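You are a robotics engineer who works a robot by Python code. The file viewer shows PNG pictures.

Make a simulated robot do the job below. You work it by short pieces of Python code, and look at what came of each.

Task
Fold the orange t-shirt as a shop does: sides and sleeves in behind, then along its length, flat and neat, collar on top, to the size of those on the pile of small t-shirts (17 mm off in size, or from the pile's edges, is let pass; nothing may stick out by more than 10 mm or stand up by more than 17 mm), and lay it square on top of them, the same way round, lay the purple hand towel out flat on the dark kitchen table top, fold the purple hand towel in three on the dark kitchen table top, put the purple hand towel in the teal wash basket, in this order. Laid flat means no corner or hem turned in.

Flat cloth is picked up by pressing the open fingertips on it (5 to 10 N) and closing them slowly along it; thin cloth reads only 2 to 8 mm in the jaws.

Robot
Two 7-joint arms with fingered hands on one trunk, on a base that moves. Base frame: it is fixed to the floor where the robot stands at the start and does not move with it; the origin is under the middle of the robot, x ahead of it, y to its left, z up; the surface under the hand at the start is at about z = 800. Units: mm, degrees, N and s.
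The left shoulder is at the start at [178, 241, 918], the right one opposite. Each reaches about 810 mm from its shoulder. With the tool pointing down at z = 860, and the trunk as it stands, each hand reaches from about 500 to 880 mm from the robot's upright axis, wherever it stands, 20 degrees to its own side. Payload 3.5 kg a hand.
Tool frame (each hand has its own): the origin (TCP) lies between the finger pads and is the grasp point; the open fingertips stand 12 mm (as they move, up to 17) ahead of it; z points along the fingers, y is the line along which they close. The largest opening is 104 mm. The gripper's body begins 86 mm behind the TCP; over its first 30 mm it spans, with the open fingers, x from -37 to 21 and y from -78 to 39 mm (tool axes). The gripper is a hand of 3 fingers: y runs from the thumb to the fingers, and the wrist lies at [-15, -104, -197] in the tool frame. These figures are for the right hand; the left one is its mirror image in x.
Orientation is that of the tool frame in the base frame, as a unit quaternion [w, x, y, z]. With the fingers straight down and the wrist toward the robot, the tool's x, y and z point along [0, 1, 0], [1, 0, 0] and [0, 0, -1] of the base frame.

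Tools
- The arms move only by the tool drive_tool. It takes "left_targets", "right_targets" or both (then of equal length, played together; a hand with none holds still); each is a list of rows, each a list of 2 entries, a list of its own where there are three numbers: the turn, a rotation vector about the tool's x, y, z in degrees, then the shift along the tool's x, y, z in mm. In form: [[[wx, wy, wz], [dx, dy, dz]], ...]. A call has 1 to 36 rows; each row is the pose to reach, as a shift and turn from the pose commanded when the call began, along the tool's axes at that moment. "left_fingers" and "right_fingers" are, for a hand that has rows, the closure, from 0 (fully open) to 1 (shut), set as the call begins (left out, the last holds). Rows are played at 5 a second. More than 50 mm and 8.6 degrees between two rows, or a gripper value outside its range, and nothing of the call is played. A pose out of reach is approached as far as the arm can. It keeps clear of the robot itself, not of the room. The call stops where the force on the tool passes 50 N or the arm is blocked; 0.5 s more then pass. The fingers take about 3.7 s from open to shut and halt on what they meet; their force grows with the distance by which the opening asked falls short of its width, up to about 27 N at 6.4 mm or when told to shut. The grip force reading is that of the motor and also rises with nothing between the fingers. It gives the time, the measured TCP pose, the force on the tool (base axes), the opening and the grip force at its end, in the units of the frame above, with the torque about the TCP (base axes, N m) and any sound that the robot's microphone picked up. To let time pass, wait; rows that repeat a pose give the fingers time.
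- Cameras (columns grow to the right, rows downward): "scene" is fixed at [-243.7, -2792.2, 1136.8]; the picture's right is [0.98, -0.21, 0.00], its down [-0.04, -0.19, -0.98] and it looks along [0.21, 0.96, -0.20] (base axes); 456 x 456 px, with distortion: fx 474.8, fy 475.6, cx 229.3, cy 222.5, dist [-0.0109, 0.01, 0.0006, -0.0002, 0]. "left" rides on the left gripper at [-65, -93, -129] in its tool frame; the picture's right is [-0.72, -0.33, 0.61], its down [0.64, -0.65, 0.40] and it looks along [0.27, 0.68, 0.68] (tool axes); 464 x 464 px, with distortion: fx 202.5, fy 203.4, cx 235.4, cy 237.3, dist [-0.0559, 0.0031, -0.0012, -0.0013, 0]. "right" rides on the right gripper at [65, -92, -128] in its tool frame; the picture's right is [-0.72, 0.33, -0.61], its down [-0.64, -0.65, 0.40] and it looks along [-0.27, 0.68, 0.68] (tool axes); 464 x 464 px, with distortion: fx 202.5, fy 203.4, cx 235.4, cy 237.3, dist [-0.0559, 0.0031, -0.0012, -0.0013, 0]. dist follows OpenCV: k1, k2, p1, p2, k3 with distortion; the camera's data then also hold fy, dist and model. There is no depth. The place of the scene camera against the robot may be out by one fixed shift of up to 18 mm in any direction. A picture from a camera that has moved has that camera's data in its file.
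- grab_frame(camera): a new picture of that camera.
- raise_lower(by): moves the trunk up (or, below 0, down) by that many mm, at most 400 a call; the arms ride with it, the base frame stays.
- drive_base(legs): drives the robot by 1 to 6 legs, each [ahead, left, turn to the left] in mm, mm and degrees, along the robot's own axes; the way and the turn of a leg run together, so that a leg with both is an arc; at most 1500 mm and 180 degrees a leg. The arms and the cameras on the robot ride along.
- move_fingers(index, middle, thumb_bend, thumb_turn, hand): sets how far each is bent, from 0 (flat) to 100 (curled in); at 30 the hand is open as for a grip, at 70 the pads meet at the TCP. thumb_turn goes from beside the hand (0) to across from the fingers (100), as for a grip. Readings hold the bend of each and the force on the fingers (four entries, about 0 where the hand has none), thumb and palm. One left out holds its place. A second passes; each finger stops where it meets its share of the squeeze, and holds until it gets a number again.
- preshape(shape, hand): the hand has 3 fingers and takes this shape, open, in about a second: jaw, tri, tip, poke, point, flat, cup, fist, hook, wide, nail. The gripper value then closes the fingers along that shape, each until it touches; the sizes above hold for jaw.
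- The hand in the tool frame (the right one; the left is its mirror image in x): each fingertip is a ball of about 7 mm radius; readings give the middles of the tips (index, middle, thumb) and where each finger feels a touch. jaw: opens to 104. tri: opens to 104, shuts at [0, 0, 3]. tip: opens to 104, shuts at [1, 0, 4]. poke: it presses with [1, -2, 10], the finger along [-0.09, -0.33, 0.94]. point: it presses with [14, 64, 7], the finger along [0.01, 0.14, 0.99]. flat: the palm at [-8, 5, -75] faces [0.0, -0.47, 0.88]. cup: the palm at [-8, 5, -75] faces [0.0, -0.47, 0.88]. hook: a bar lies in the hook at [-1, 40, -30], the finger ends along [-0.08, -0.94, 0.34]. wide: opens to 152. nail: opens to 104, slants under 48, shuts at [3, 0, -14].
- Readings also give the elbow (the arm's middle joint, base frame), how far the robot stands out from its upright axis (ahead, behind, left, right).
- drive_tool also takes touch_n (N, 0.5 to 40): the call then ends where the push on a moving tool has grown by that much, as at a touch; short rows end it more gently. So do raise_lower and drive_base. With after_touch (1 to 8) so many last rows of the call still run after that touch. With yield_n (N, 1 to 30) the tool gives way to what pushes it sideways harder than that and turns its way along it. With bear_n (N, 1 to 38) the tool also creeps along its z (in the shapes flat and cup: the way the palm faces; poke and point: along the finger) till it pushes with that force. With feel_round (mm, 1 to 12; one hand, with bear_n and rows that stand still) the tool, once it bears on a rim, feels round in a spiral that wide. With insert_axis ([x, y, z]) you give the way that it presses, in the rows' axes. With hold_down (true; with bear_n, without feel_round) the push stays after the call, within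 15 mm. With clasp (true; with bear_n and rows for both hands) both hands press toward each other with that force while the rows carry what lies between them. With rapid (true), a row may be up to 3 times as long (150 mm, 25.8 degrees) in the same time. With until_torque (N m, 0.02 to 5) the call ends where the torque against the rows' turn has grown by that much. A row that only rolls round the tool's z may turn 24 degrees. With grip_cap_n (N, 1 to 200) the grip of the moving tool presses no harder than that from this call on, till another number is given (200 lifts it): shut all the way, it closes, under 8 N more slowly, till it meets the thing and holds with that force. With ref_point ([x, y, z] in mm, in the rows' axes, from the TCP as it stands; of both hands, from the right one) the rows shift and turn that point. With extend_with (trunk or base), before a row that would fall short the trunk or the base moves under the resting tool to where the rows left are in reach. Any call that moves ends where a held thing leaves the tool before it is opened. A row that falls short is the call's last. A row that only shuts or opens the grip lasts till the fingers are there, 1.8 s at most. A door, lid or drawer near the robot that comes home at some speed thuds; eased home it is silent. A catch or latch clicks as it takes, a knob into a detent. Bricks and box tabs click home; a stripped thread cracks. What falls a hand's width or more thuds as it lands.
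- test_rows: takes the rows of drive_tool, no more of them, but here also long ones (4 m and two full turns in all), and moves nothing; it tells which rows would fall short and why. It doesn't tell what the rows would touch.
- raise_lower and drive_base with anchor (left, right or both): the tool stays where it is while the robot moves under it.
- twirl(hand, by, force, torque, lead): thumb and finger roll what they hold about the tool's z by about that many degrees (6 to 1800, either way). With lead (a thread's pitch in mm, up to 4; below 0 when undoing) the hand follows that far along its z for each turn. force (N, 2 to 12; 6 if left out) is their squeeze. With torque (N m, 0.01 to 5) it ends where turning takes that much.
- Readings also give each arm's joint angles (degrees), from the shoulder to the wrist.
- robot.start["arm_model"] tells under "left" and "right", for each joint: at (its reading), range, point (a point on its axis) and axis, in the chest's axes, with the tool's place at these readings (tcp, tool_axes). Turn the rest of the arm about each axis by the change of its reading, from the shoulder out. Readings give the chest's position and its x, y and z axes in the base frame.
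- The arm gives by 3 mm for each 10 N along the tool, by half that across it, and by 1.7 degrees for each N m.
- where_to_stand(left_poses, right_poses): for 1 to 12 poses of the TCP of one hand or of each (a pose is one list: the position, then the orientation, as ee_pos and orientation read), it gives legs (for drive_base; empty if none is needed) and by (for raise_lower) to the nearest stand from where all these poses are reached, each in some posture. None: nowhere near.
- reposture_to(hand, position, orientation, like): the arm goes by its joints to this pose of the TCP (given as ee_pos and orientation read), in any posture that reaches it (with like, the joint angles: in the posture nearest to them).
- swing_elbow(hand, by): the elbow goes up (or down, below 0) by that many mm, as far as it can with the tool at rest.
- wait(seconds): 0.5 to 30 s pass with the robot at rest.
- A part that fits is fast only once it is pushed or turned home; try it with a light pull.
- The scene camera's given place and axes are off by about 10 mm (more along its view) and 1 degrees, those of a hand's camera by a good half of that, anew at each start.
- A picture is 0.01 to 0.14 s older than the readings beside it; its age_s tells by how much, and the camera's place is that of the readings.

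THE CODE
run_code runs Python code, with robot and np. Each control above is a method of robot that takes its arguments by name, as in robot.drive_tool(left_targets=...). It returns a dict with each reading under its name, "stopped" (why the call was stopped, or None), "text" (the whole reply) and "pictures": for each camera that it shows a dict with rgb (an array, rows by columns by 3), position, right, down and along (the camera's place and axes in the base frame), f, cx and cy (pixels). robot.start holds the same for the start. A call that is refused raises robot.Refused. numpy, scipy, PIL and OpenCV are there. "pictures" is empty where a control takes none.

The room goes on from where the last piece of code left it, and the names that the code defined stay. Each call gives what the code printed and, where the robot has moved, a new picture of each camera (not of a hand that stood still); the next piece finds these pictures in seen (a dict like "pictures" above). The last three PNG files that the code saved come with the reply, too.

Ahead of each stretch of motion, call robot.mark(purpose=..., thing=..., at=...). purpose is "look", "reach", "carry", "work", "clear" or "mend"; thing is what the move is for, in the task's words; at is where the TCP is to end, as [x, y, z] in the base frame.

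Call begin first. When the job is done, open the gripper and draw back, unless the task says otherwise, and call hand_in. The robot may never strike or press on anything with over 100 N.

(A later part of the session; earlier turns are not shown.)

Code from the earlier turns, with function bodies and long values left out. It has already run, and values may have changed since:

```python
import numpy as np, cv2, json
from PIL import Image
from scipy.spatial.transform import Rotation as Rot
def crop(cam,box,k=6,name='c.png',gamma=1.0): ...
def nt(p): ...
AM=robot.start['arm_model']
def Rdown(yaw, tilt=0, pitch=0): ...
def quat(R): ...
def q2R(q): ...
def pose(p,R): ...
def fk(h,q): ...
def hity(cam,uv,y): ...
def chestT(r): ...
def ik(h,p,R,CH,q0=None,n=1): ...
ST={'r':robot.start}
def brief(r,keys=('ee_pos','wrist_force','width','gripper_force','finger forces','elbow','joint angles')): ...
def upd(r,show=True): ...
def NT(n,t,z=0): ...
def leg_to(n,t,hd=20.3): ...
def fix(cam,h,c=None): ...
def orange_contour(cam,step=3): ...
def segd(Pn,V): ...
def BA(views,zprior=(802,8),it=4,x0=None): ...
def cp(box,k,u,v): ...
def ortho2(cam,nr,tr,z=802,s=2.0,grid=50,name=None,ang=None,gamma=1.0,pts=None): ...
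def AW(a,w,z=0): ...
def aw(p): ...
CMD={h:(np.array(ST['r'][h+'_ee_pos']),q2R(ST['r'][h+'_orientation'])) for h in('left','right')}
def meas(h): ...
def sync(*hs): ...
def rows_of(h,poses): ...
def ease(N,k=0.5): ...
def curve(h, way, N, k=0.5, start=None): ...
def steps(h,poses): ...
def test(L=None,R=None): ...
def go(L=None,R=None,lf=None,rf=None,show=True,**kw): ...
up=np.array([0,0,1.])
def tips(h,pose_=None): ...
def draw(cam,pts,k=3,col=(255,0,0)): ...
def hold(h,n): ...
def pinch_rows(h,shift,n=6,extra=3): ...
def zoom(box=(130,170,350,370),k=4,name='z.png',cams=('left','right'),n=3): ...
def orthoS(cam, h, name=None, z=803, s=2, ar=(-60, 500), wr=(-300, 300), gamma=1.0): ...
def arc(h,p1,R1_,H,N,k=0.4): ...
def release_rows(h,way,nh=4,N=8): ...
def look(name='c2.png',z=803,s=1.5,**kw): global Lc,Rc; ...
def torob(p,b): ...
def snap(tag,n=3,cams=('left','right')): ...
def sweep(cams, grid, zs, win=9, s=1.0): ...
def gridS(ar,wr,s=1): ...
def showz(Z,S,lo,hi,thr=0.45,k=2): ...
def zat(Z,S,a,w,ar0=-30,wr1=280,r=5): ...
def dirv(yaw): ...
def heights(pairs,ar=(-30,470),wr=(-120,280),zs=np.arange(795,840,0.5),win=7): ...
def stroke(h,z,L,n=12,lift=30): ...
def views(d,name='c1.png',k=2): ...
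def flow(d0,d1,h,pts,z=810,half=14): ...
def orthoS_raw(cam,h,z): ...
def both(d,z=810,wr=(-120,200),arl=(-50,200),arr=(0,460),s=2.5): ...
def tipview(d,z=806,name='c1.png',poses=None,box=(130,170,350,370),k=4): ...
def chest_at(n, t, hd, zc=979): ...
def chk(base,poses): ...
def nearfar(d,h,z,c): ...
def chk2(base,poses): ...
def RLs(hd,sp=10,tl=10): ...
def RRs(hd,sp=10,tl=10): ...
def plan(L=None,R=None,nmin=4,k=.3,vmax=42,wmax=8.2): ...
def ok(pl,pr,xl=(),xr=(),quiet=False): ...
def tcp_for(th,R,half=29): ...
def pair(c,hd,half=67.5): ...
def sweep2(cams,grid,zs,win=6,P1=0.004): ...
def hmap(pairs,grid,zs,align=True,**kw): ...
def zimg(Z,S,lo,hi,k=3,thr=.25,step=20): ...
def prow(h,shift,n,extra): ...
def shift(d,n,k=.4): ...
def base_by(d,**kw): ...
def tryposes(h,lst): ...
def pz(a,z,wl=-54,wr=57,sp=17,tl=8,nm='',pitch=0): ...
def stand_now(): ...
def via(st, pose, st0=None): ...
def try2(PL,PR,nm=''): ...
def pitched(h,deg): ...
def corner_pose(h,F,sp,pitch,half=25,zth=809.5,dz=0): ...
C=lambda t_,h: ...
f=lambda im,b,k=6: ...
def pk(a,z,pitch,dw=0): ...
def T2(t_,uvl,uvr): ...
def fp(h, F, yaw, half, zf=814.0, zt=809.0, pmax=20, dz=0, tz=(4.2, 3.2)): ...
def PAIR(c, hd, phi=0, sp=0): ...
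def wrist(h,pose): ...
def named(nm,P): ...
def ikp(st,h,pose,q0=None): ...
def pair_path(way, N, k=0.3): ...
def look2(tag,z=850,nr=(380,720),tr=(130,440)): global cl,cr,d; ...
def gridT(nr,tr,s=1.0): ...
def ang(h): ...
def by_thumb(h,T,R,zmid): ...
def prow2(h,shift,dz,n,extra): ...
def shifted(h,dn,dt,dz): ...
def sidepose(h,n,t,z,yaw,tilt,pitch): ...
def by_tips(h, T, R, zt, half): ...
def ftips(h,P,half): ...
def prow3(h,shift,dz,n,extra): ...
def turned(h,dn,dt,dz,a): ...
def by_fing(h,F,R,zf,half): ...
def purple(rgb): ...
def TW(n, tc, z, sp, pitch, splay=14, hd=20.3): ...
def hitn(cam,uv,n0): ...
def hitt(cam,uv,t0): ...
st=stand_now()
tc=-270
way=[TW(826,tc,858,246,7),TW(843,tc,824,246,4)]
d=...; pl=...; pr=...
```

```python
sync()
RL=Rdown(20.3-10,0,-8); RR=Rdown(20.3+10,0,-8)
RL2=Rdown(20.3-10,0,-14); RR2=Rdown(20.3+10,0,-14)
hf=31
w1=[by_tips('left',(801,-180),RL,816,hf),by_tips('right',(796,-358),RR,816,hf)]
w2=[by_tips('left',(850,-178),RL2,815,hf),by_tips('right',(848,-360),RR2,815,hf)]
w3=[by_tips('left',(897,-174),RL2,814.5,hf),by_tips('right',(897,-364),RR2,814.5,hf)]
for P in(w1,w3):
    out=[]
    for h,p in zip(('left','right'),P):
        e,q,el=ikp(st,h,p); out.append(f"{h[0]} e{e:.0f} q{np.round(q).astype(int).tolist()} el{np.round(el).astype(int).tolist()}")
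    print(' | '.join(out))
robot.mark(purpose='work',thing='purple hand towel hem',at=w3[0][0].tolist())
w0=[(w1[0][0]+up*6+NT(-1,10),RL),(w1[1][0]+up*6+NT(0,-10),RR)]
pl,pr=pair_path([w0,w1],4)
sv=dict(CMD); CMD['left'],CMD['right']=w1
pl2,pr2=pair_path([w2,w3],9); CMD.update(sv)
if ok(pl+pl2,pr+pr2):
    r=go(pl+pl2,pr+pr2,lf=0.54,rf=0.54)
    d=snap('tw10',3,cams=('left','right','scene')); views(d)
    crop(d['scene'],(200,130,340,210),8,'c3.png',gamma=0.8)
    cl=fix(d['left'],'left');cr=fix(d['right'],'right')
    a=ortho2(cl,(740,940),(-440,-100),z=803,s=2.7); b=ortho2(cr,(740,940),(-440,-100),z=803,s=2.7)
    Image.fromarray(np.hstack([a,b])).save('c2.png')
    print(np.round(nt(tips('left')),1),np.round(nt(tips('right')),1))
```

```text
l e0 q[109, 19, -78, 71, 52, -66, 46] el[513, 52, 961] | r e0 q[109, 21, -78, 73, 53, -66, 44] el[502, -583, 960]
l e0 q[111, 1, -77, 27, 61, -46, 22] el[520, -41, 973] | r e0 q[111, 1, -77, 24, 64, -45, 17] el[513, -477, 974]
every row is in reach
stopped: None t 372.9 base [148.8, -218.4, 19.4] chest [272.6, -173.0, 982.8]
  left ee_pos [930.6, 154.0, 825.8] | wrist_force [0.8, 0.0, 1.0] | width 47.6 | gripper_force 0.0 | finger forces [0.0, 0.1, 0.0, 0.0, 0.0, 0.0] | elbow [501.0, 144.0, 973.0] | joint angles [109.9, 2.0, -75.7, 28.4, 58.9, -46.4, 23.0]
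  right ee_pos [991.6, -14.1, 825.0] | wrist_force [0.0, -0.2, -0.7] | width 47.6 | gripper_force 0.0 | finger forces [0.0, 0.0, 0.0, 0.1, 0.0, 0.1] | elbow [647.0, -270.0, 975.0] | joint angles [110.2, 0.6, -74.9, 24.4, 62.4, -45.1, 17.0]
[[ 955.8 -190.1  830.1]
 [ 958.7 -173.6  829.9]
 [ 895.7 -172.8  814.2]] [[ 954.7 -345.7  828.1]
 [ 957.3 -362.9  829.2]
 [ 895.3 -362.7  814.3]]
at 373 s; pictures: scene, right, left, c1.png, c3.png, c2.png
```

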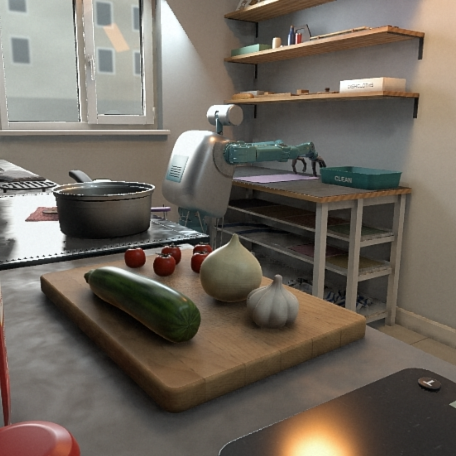

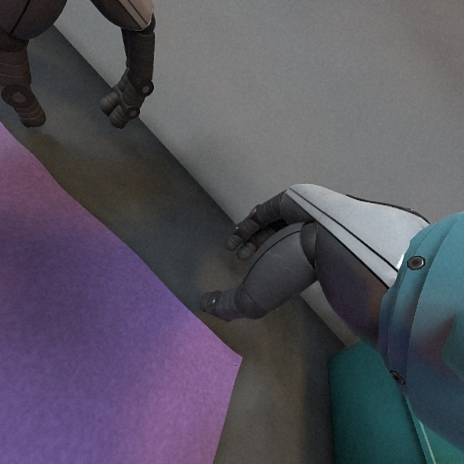

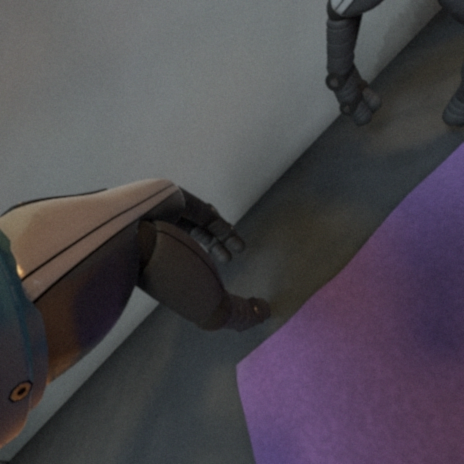

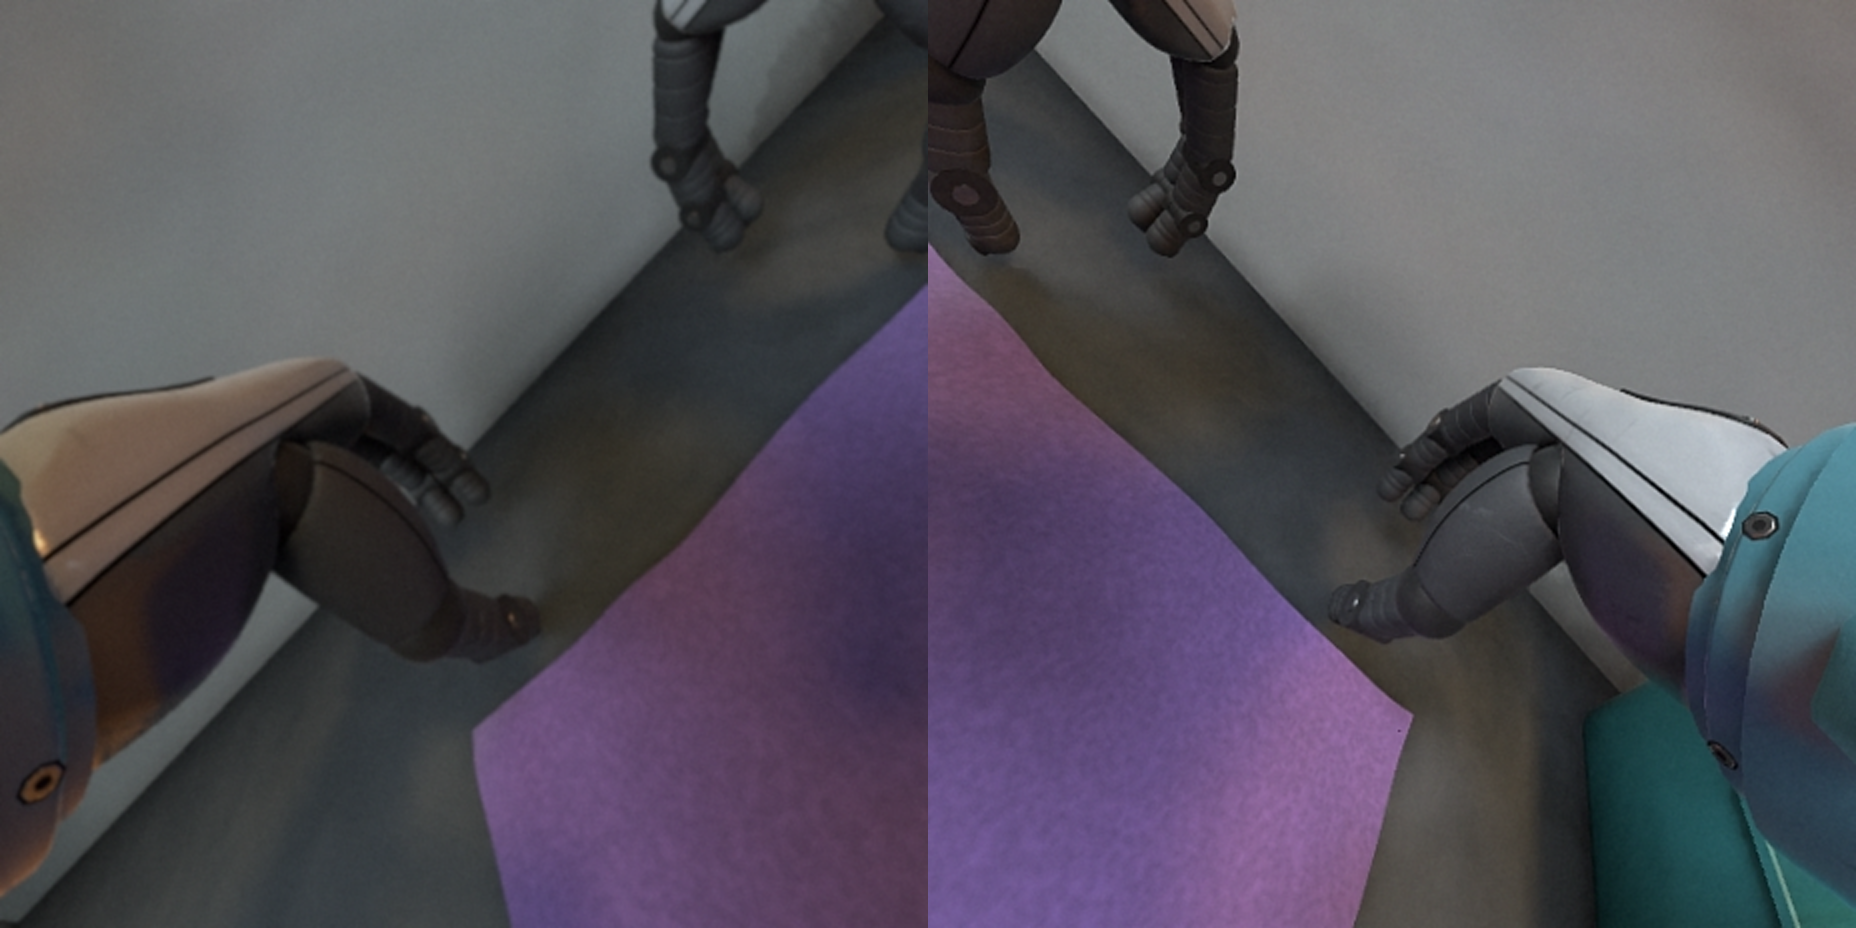

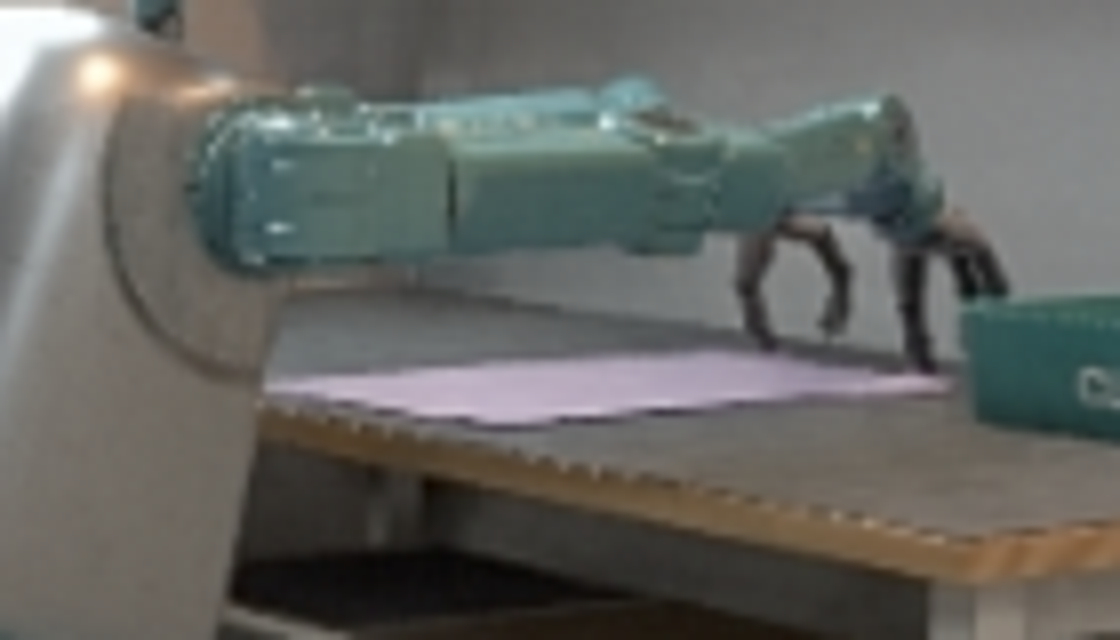

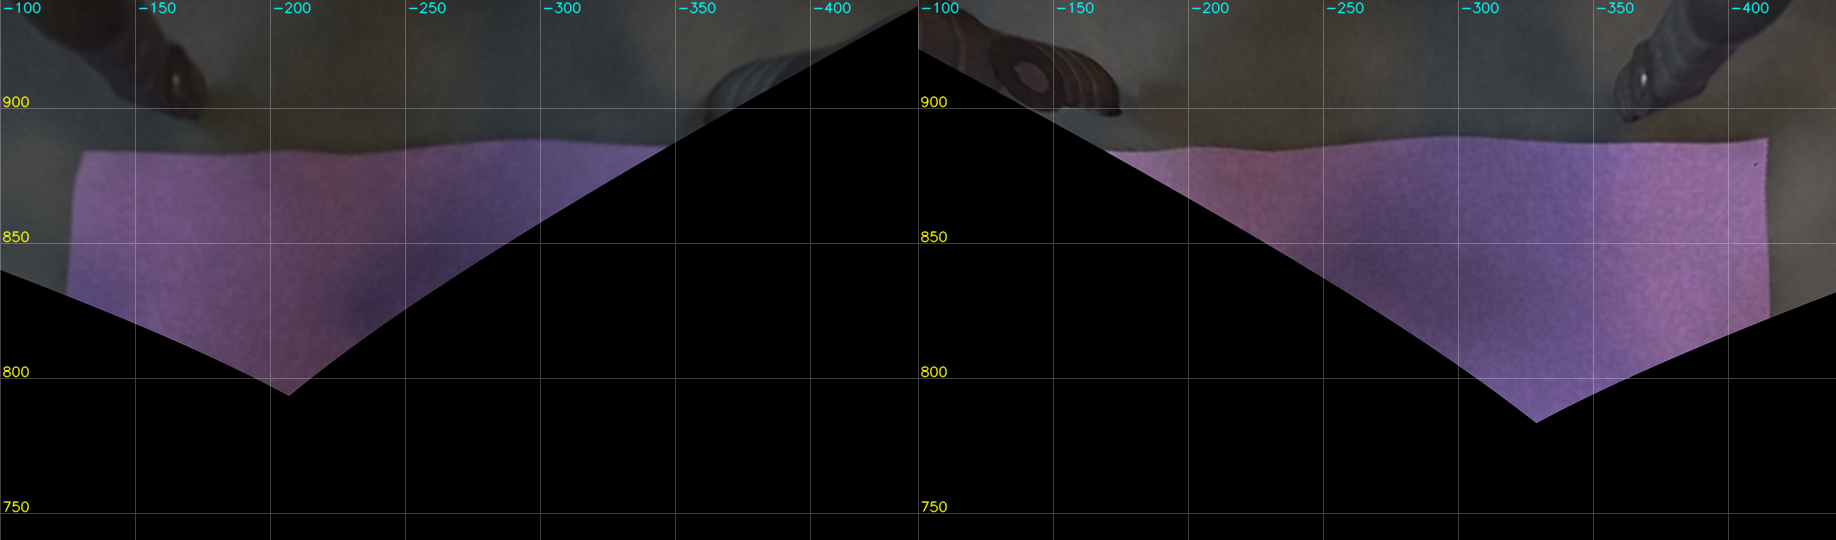

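```python
d=snap('tw_after',3,('left','right','scene')); views(d)
print({h:(np.round(nt(CMD[h][0])),np.round(nt(meas(h)[0]))) for h in('left','right')}, stand_now())
print(ST['r']['text'])
```

```text
{'left': (array([ 926., -178.,  825.]), array([ 926., -178.,  826.])), 'right': (array([ 926., -358.,  825.]), array([ 925., -357.,  825.]))} (np.float64(63.787127166651295), np.float64(-256.4589682733389), 19.4)
time_s: 372.9
left_ee_pos: [930.6, 154.0, 825.8]
left_orientation: [0.08, 0.635, 0.762, 0.095]
left_wrist_force: [0.8, 0.0, 1.0]
left_ft_torque: [0.02, 0.19, 0.0]
left_width: 47.6
left_gripper_force: 0.0
left_shape: jaw
left_bend: [52.0, 52.0, 51.0, 100.0]
left_finger forces: [0.0, 0.1, 0.0, 0.0, 0.0, 0.0]
left_fingertips: [[-6.4, 31.2, 3.5], [10.3, 31.2, 3.7], [0.3, -32.9, 3.6]]
left_joint angles: [109.9, 2.0, -75.7, 28.4, 58.9, -46.4, 23.0]
left_elbow: [501.0, 144.0, 973.0]
right_ee_pos: [991.6, -14.1, 825.0]
right_orientation: [0.062, 0.493, 0.862, 0.106]
right_wrist_force: [0.0, -0.2, -0.7]
right_ft_torque: [0.06, -0.07, 0.02]
right_width: 47.6
right_gripper_force: 0.0
right_shape: jaw
right_bend: [52.0, 52.0, 52.0, 100.0]
right_finger forces: [0.0, 0.0, 0.0, 0.1, 0.0, 0.1]
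right_fingertips: [[6.1, 31.0, 4.6], [-11.3, 30.8, 3.4], [-0.1, -32.0, 3.0]]
right_joint angles: [110.2, 0.6, -74.9, 24.4, 62.4, -45.1, 17.0]
right_elbow: [647.0, -270.0, 975.0]
left joints allow a turn about the tool's z of: [10.0, -20.0]
right joints allow a turn about the tool's z of: [20.0, 0.0]
trunk travel left (down, up): [-76.0, 678.0]
robot x, y, heading: [148.8, -218.4, 19.4]
stands out: [920.0, 240.0, 300.0, 300.0]
chest position: [272.6, -173.0, 982.8]
chest axes: [[0.8763, 0.309, -0.3696], [-0.3325, 0.9431, 0.0], [0.3486, 0.1229, 0.9292]]
stops so far: 1
at 373 s; pictures: c1.png
```

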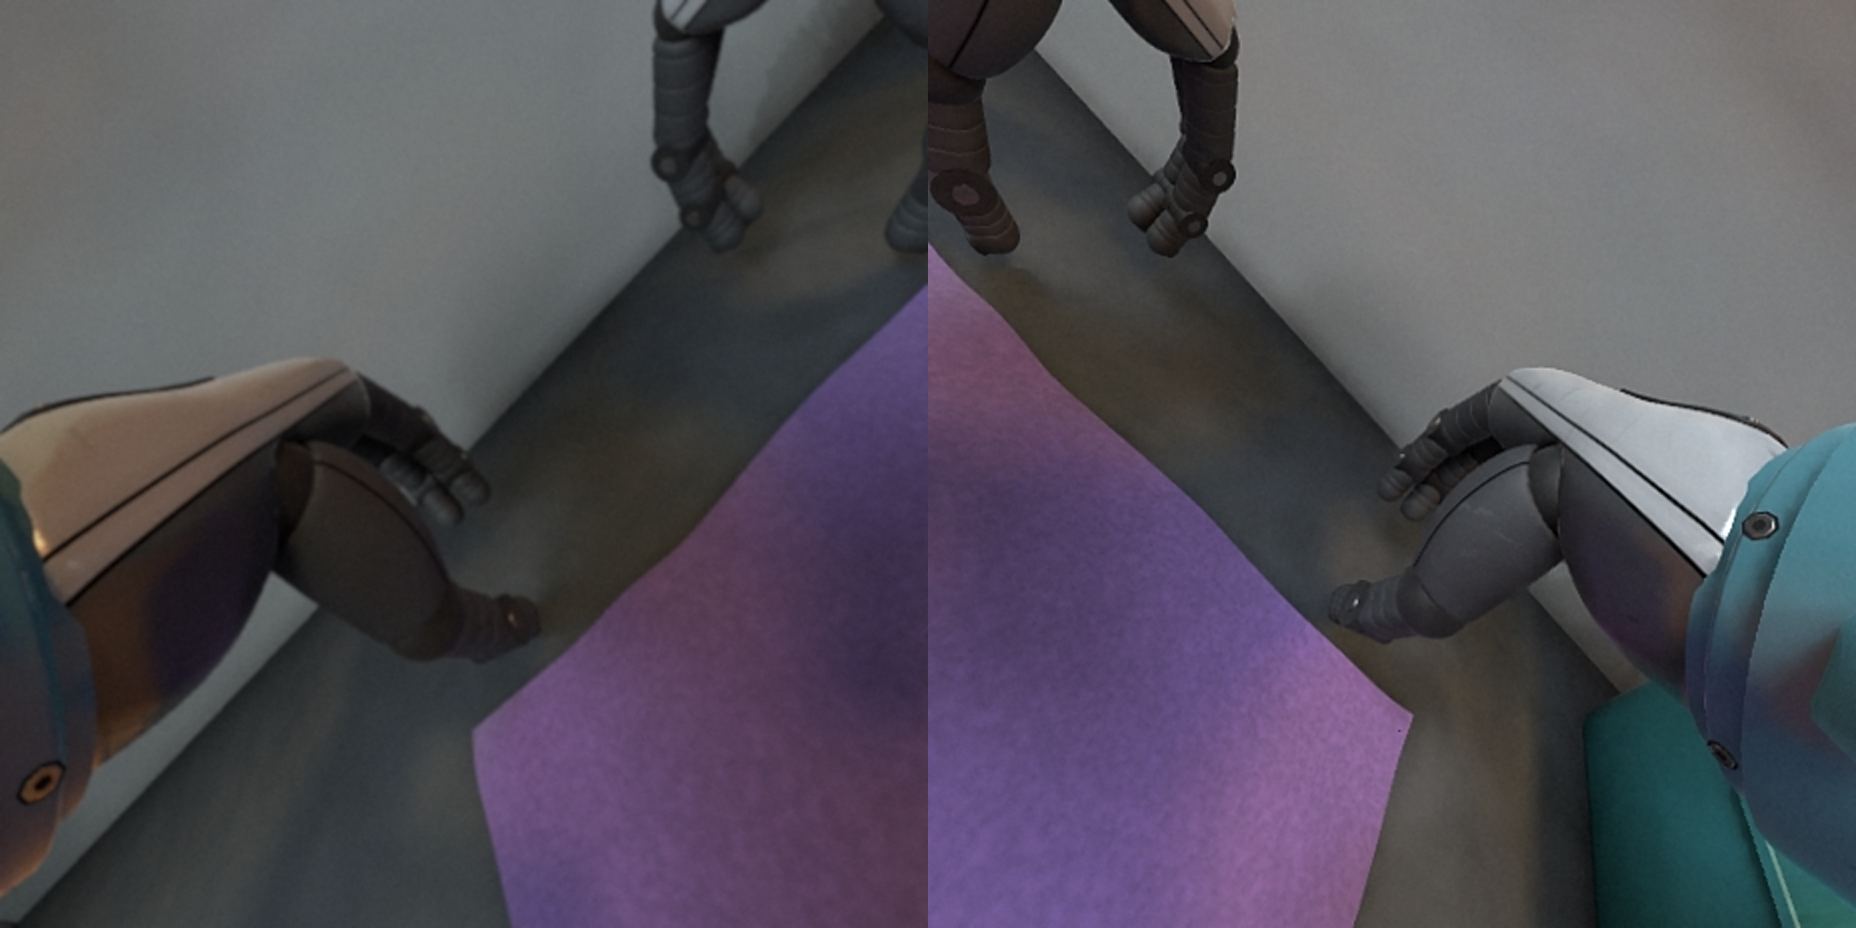

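```python
st=stand_now(); print(st)
for bn in(-60,-75,-90):
    S=(bn,-266,20.3)
    for (n,z,p) in[(448,880,0),(448,814,0),(448,814,8),(520,940,0),(580,965,0),(660,940,5),(715,825,10),(715,825,0),(790,825,-5)]:
        W=TW(n,-269,z,245,p)
        o=[ikp(S,h,W[i],q0=np.array([60,70,-70,80,60,-20,0.])) for i,h in enumerate(('left','right'))]
        print(bn,(n,z,p),[ (round(a[0],1)) for a in o],np.round(o[0][1]),np.round(o[0][2]))
print(AM['left']['range'])
```

```text
(np.float64(63.787127166651295), np.float64(-256.4589682733389), 19.4)
-60 (448, 880, 0) [np.float64(0.0), np.float64(0.0)] [112.  42. -66. 132.  71. -97.  70.] [335. 157. 985.]
-60 (448, 814, 0) [np.float64(0.0), np.float64(0.0)] [ 98.  42. -66. 136.  57. -97.  70.] [329. 159. 925.]
-60 (448, 814, 8) [np.float64(0.0), np.float64(0.0)] [104.  43. -69. 129.  67. -94.  68.] [333. 159. 946.]
-60 (520, 940, 0) [np.float64(0.0), np.float64(0.0)] [121.  37. -68. 111.  74. -94.  56.] [ 345.  136. 1021.]
-60 (580, 965, 0) [np.float64(0.0), np.float64(0.0)] [122.  31. -67.  93.  73. -92.  45.] [ 359.  107. 1030.]
-60 (660, 940, 5) [np.float64(0.0), np.float64(0.0)] [121.  20. -69.  64.  72. -87.  28.] [ 381.   51. 1027.]
-60 (715, 825, 10) [np.float64(0.0), np.float64(0.0)] [113.   8. -72.  36.  72. -75.  14.] [396.  -9. 987.]
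-60 (715, 825, 0) [np.float64(0.0), np.float64(0.0)] [110.  19. -74.  59.  64. -69.  27.] [388.  45. 968.]
-60 (790, 825, -5) [np.float64(5.2), np.float64(4.6)] [115.  -3. -76.  11.  76. -53.  -0.] [393. -67. 992.]
-75 (448, 880, 0) [np.float64(0.0), np.float64(0.0)] [112.  42. -66. 129.  69. -96.  68.] [321. 155. 982.]
-75 (448, 814, 0) [np.float64(0.0), np.float64(0.0)] [ 99.  42. -67. 133.  57. -95.  68.] [315. 158. 928.]
-75 (448, 814, 8) [np.float64(0.0), np.float64(0.0)] [104.  42. -70. 126.  67. -92.  66.] [320. 156. 947.]
-75 (520, 940, 0) [np.float64(0.0), np.float64(0.0)] [120.  36. -68. 107.  73. -93.  54.] [ 334.  131. 1019.]
-75 (580, 965, 0) [np.float64(0.0), np.float64(0.0)] [122.  30. -67.  89.  72. -91.  43.] [ 348.  100. 1030.]
-75 (660, 940, 5) [np.float64(0.0), np.float64(0.0)] [121.  17. -69.  57.  71. -85.  25.] [ 369.   37. 1030.]
-75 (715, 825, 10) [np.float64(0.8), np.float64(0.3)] [117.  -3. -78.  11.  81. -70.   0.] [ 377.  -68. 1005.]
-75 (715, 825, 0) [np.float64(0.0), np.float64(0.0)] [111.  15. -74.  52.  66. -67.  22.] [377.  28. 973.]
-75 (790, 825, -5) [np.float64(17.7), np.float64(17.1)] [114.  -2. -77.  11.  77. -51.  -0.] [378. -66. 991.]
-90 (448, 880, 0) [np.float64(0.0), np.float64(0.0)] [111.  41. -66. 126.  68. -95.  65.] [309. 152. 980.]
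-90 (448, 814, 0) [np.float64(0.0), np.float64(0.0)] [103.  43. -71. 129.  58. -91.  67.] [301. 160. 942.]
-90 (448, 814, 8) [np.float64(0.0), np.float64(0.0)] [104.  41. -70. 123.  67. -91.  63.] [307. 153. 946.]
-90 (520, 940, 0) [np.float64(0.0), np.float64(0.0)] [119.  35. -67. 104.  72. -93.  51.] [ 323.  125. 1015.]
-90 (580, 965, 0) [np.float64(0.0), np.float64(0.0)] [122.  28. -68.  85.  71. -90.  40.] [ 336.   93. 1031.]
-90 (660, 940, 5) [np.float64(0.0), np.float64(0.0)] [122.  14. -69.  50.  72. -84.  21.] [ 356.   20. 1034.]
-90 (715, 825, 10) [np.float64(12.8), np.float64(12.2)] [117.  -2. -82.  11.  86. -68.   0.] [ 362.  -67. 1004.]
-90 (715, 825, 0) [np.float64(0.0), np.float64(0.0)] [110.  11. -70.  42.  64. -66.  16.] [365.   4. 973.]
-90 (790, 825, -5) [np.float64(30.2), np.float64(29.6)] [114.  -2. -74.  11.  73. -50.  -0.] [363. -66. 989.]
[[-66.0, 170.0], [-23.0, 147.0], [-147.0, 147.0], [2.0, 144.0], [-164.0, 164.0], [-115.0, 115.0], [-172.0, 172.0]]
at 373 s; pictures: none, as the robot has not moved
```

```python
S1=(-52,-266,20.3)
W=TW(452,-269,895,245,4)
Wv=[via(S1,w) for w in W]
print([np.round(nt(w[0])) for w in Wv])
mid=[(CMD[h][0]+NT(-25,0,55),CMD[h][1]) for h in('left','right')]
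mid2=TW(740,-264,905,215,-5)
pl,pr=pair_path([mid,mid2,Wv],14)
print(steps('left',pl),steps('right',pr))
if ok(pl,pr):
    robot.mark(purpose='clear',thing='purple hand towel',at=[float(v) for v in Wv[0][0]])
    go(pl,pr,lf=0.74,rf=0.74)
    d=snap('tw_flat1',3); views(d)
    cl=fix(d['left'],'left');cr=fix(d['right'],'right')
    a=ortho2(cl,(380,950),(-470,-70),z=801,s=1.6); b=ortho2(cr,(380,950),(-470,-70),z=801,s=1.6)
    Image.fromarray(np.hstack([a,b])).save('c2.png')
```

```text
[array([ 570., -145.,  895.]), array([ 566., -390.,  895.])]
(np.float64(37.52381392871604), np.float64(2.029577477050534)) (np.float64(37.30263948024367), np.float64(2.0295774770505384))
every row is in reach
stopped: None t 376.2 base [148.8, -218.4, 19.4] chest [273.4, -172.7, 981.2]
  left ee_pos [584.1, 61.2, 894.9] | wrist_force [0.0, 0.2, 0.1] | width 26.4 | gripper_force 0.1 | finger forces [0.0, 0.0, 0.0, 0.0, 0.1, 0.0] | elbow [373.0, 312.0, 1019.0] | joint angles [120.4, 42.6, -71.8, 128.1, 78.3, -93.3, 70.6]
  right ee_pos [664.9, -169.9, 894.0] | wrist_force [-0.1, -0.1, 0.4] | width 26.4 | gripper_force 0.2 | finger forces [0.1, 0.0, 0.0, 0.0, 0.1, 0.1] | elbow [651.0, -500.0, 1019.0] | joint angles [120.7, 44.9, -72.2, 128.9, 78.9, -92.3, 68.9]
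at 376 s; pictures: scene, right, left, c1.png, c2.png
```

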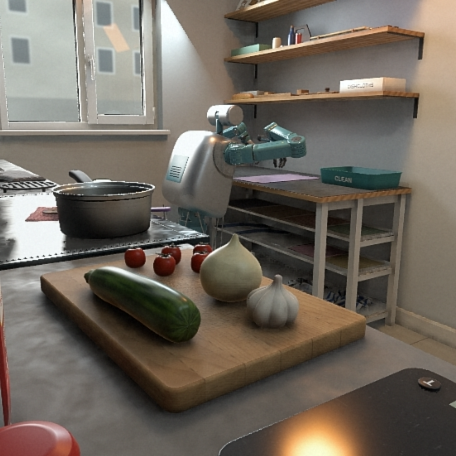

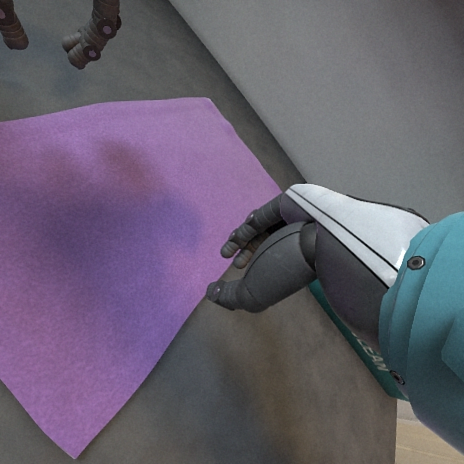

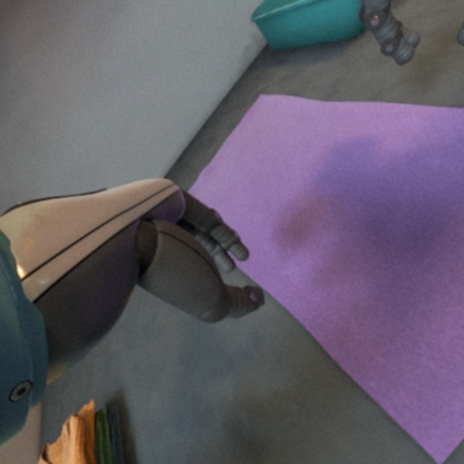

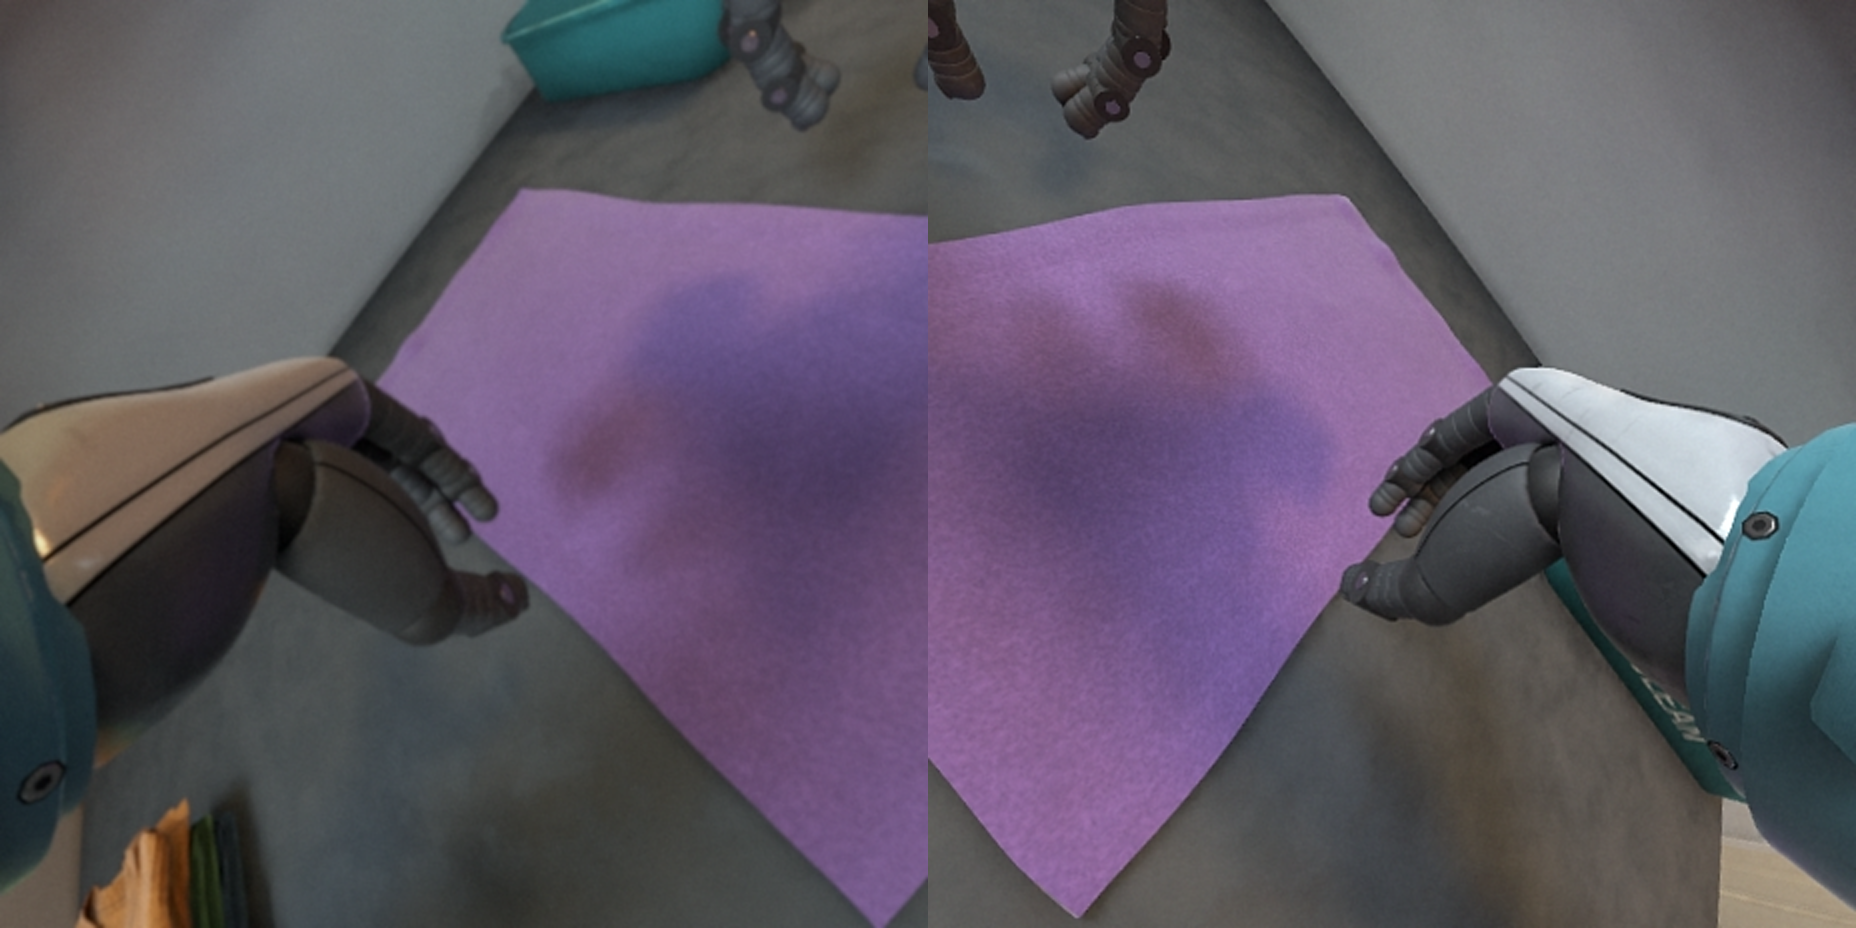

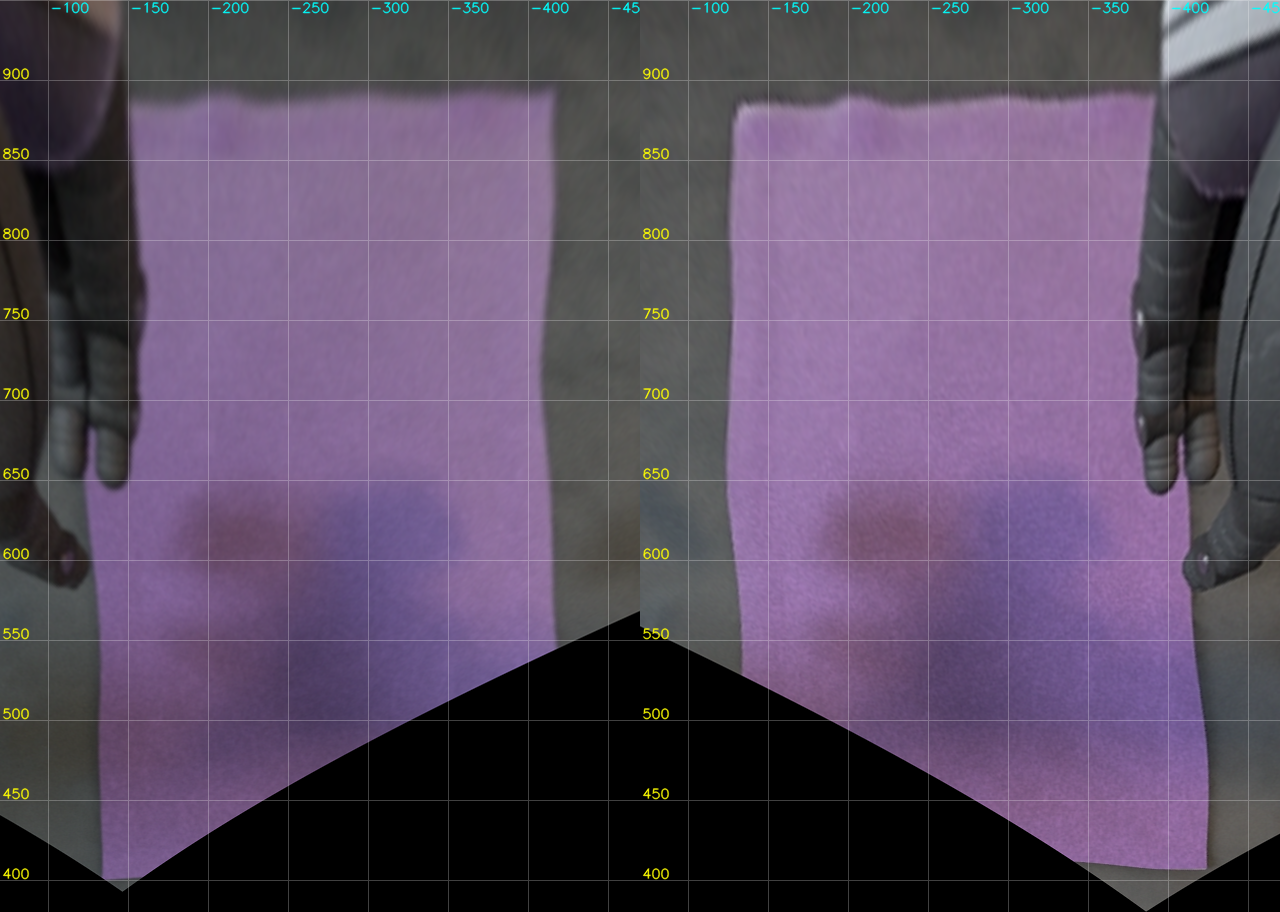

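```python
S1=(-70,-272,19.6)
leg=leg_to(*S1); print(leg)
Wn=[(NT(S1[0],S1[1])+Rot.from_euler('z',S1[2]-st[2],degrees=True).as_matrix()@(CMD[h][0]-NT(st[0],st[1]))) for h in('left','right')]
print([np.round(nt(w)) for w in Wn])
robot.mark(purpose='reach',thing='purple hand towel',at=[float(v) for v in Wn[0]])
r=upd(robot.drive_base(legs=[leg])); sync(); st=stand_now(); print(st)
look2('tw_flat2',z=801,nr=(360,760),tr=(-460,-90))
print({h:np.round(nt(CMD[h][0])) for h in CMD})
```

```text
[-133.5571672526535, -17.407485683458322, 0.20000000000000284]
[array([ 435., -159.,  895.]), array([ 432., -404.,  895.])]
stopped: None t 377.7 base [27.6, -277.6, 19.6] chest [153.6, -233.7, 981.3]
  left ee_pos [464.5, 0.6, 895.5] | wrist_force [-0.4, 0.0, -0.2] | width 26.4 | gripper_force 0.0 | finger forces [0.0, 0.0, 0.1, 0.1, 0.1, 0.1] | elbow [253.0, 252.0, 1019.0] | joint angles [120.5, 42.5, -71.9, 127.9, 78.4, -93.3, 70.5]
  right ee_pos [545.5, -230.1, 894.3] | wrist_force [0.5, 0.5, -0.1] | width 26.4 | gripper_force 0.1 | finger forces [0.0, 0.0, 0.0, 0.0, 0.0, 0.0] | elbow [532.0, -560.0, 1019.0] | joint angles [120.7, 44.8, -72.3, 128.7, 79.0, -92.3, 68.8]
(np.float64(-70.42360228144746), np.float64(-269.93339223168465), 19.6)
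{'left': array([ 436., -161.,  896.]), 'right': array([ 432., -405.,  894.])}
at 378 s; pictures: scene, right, left, c1.png, c2.png
```

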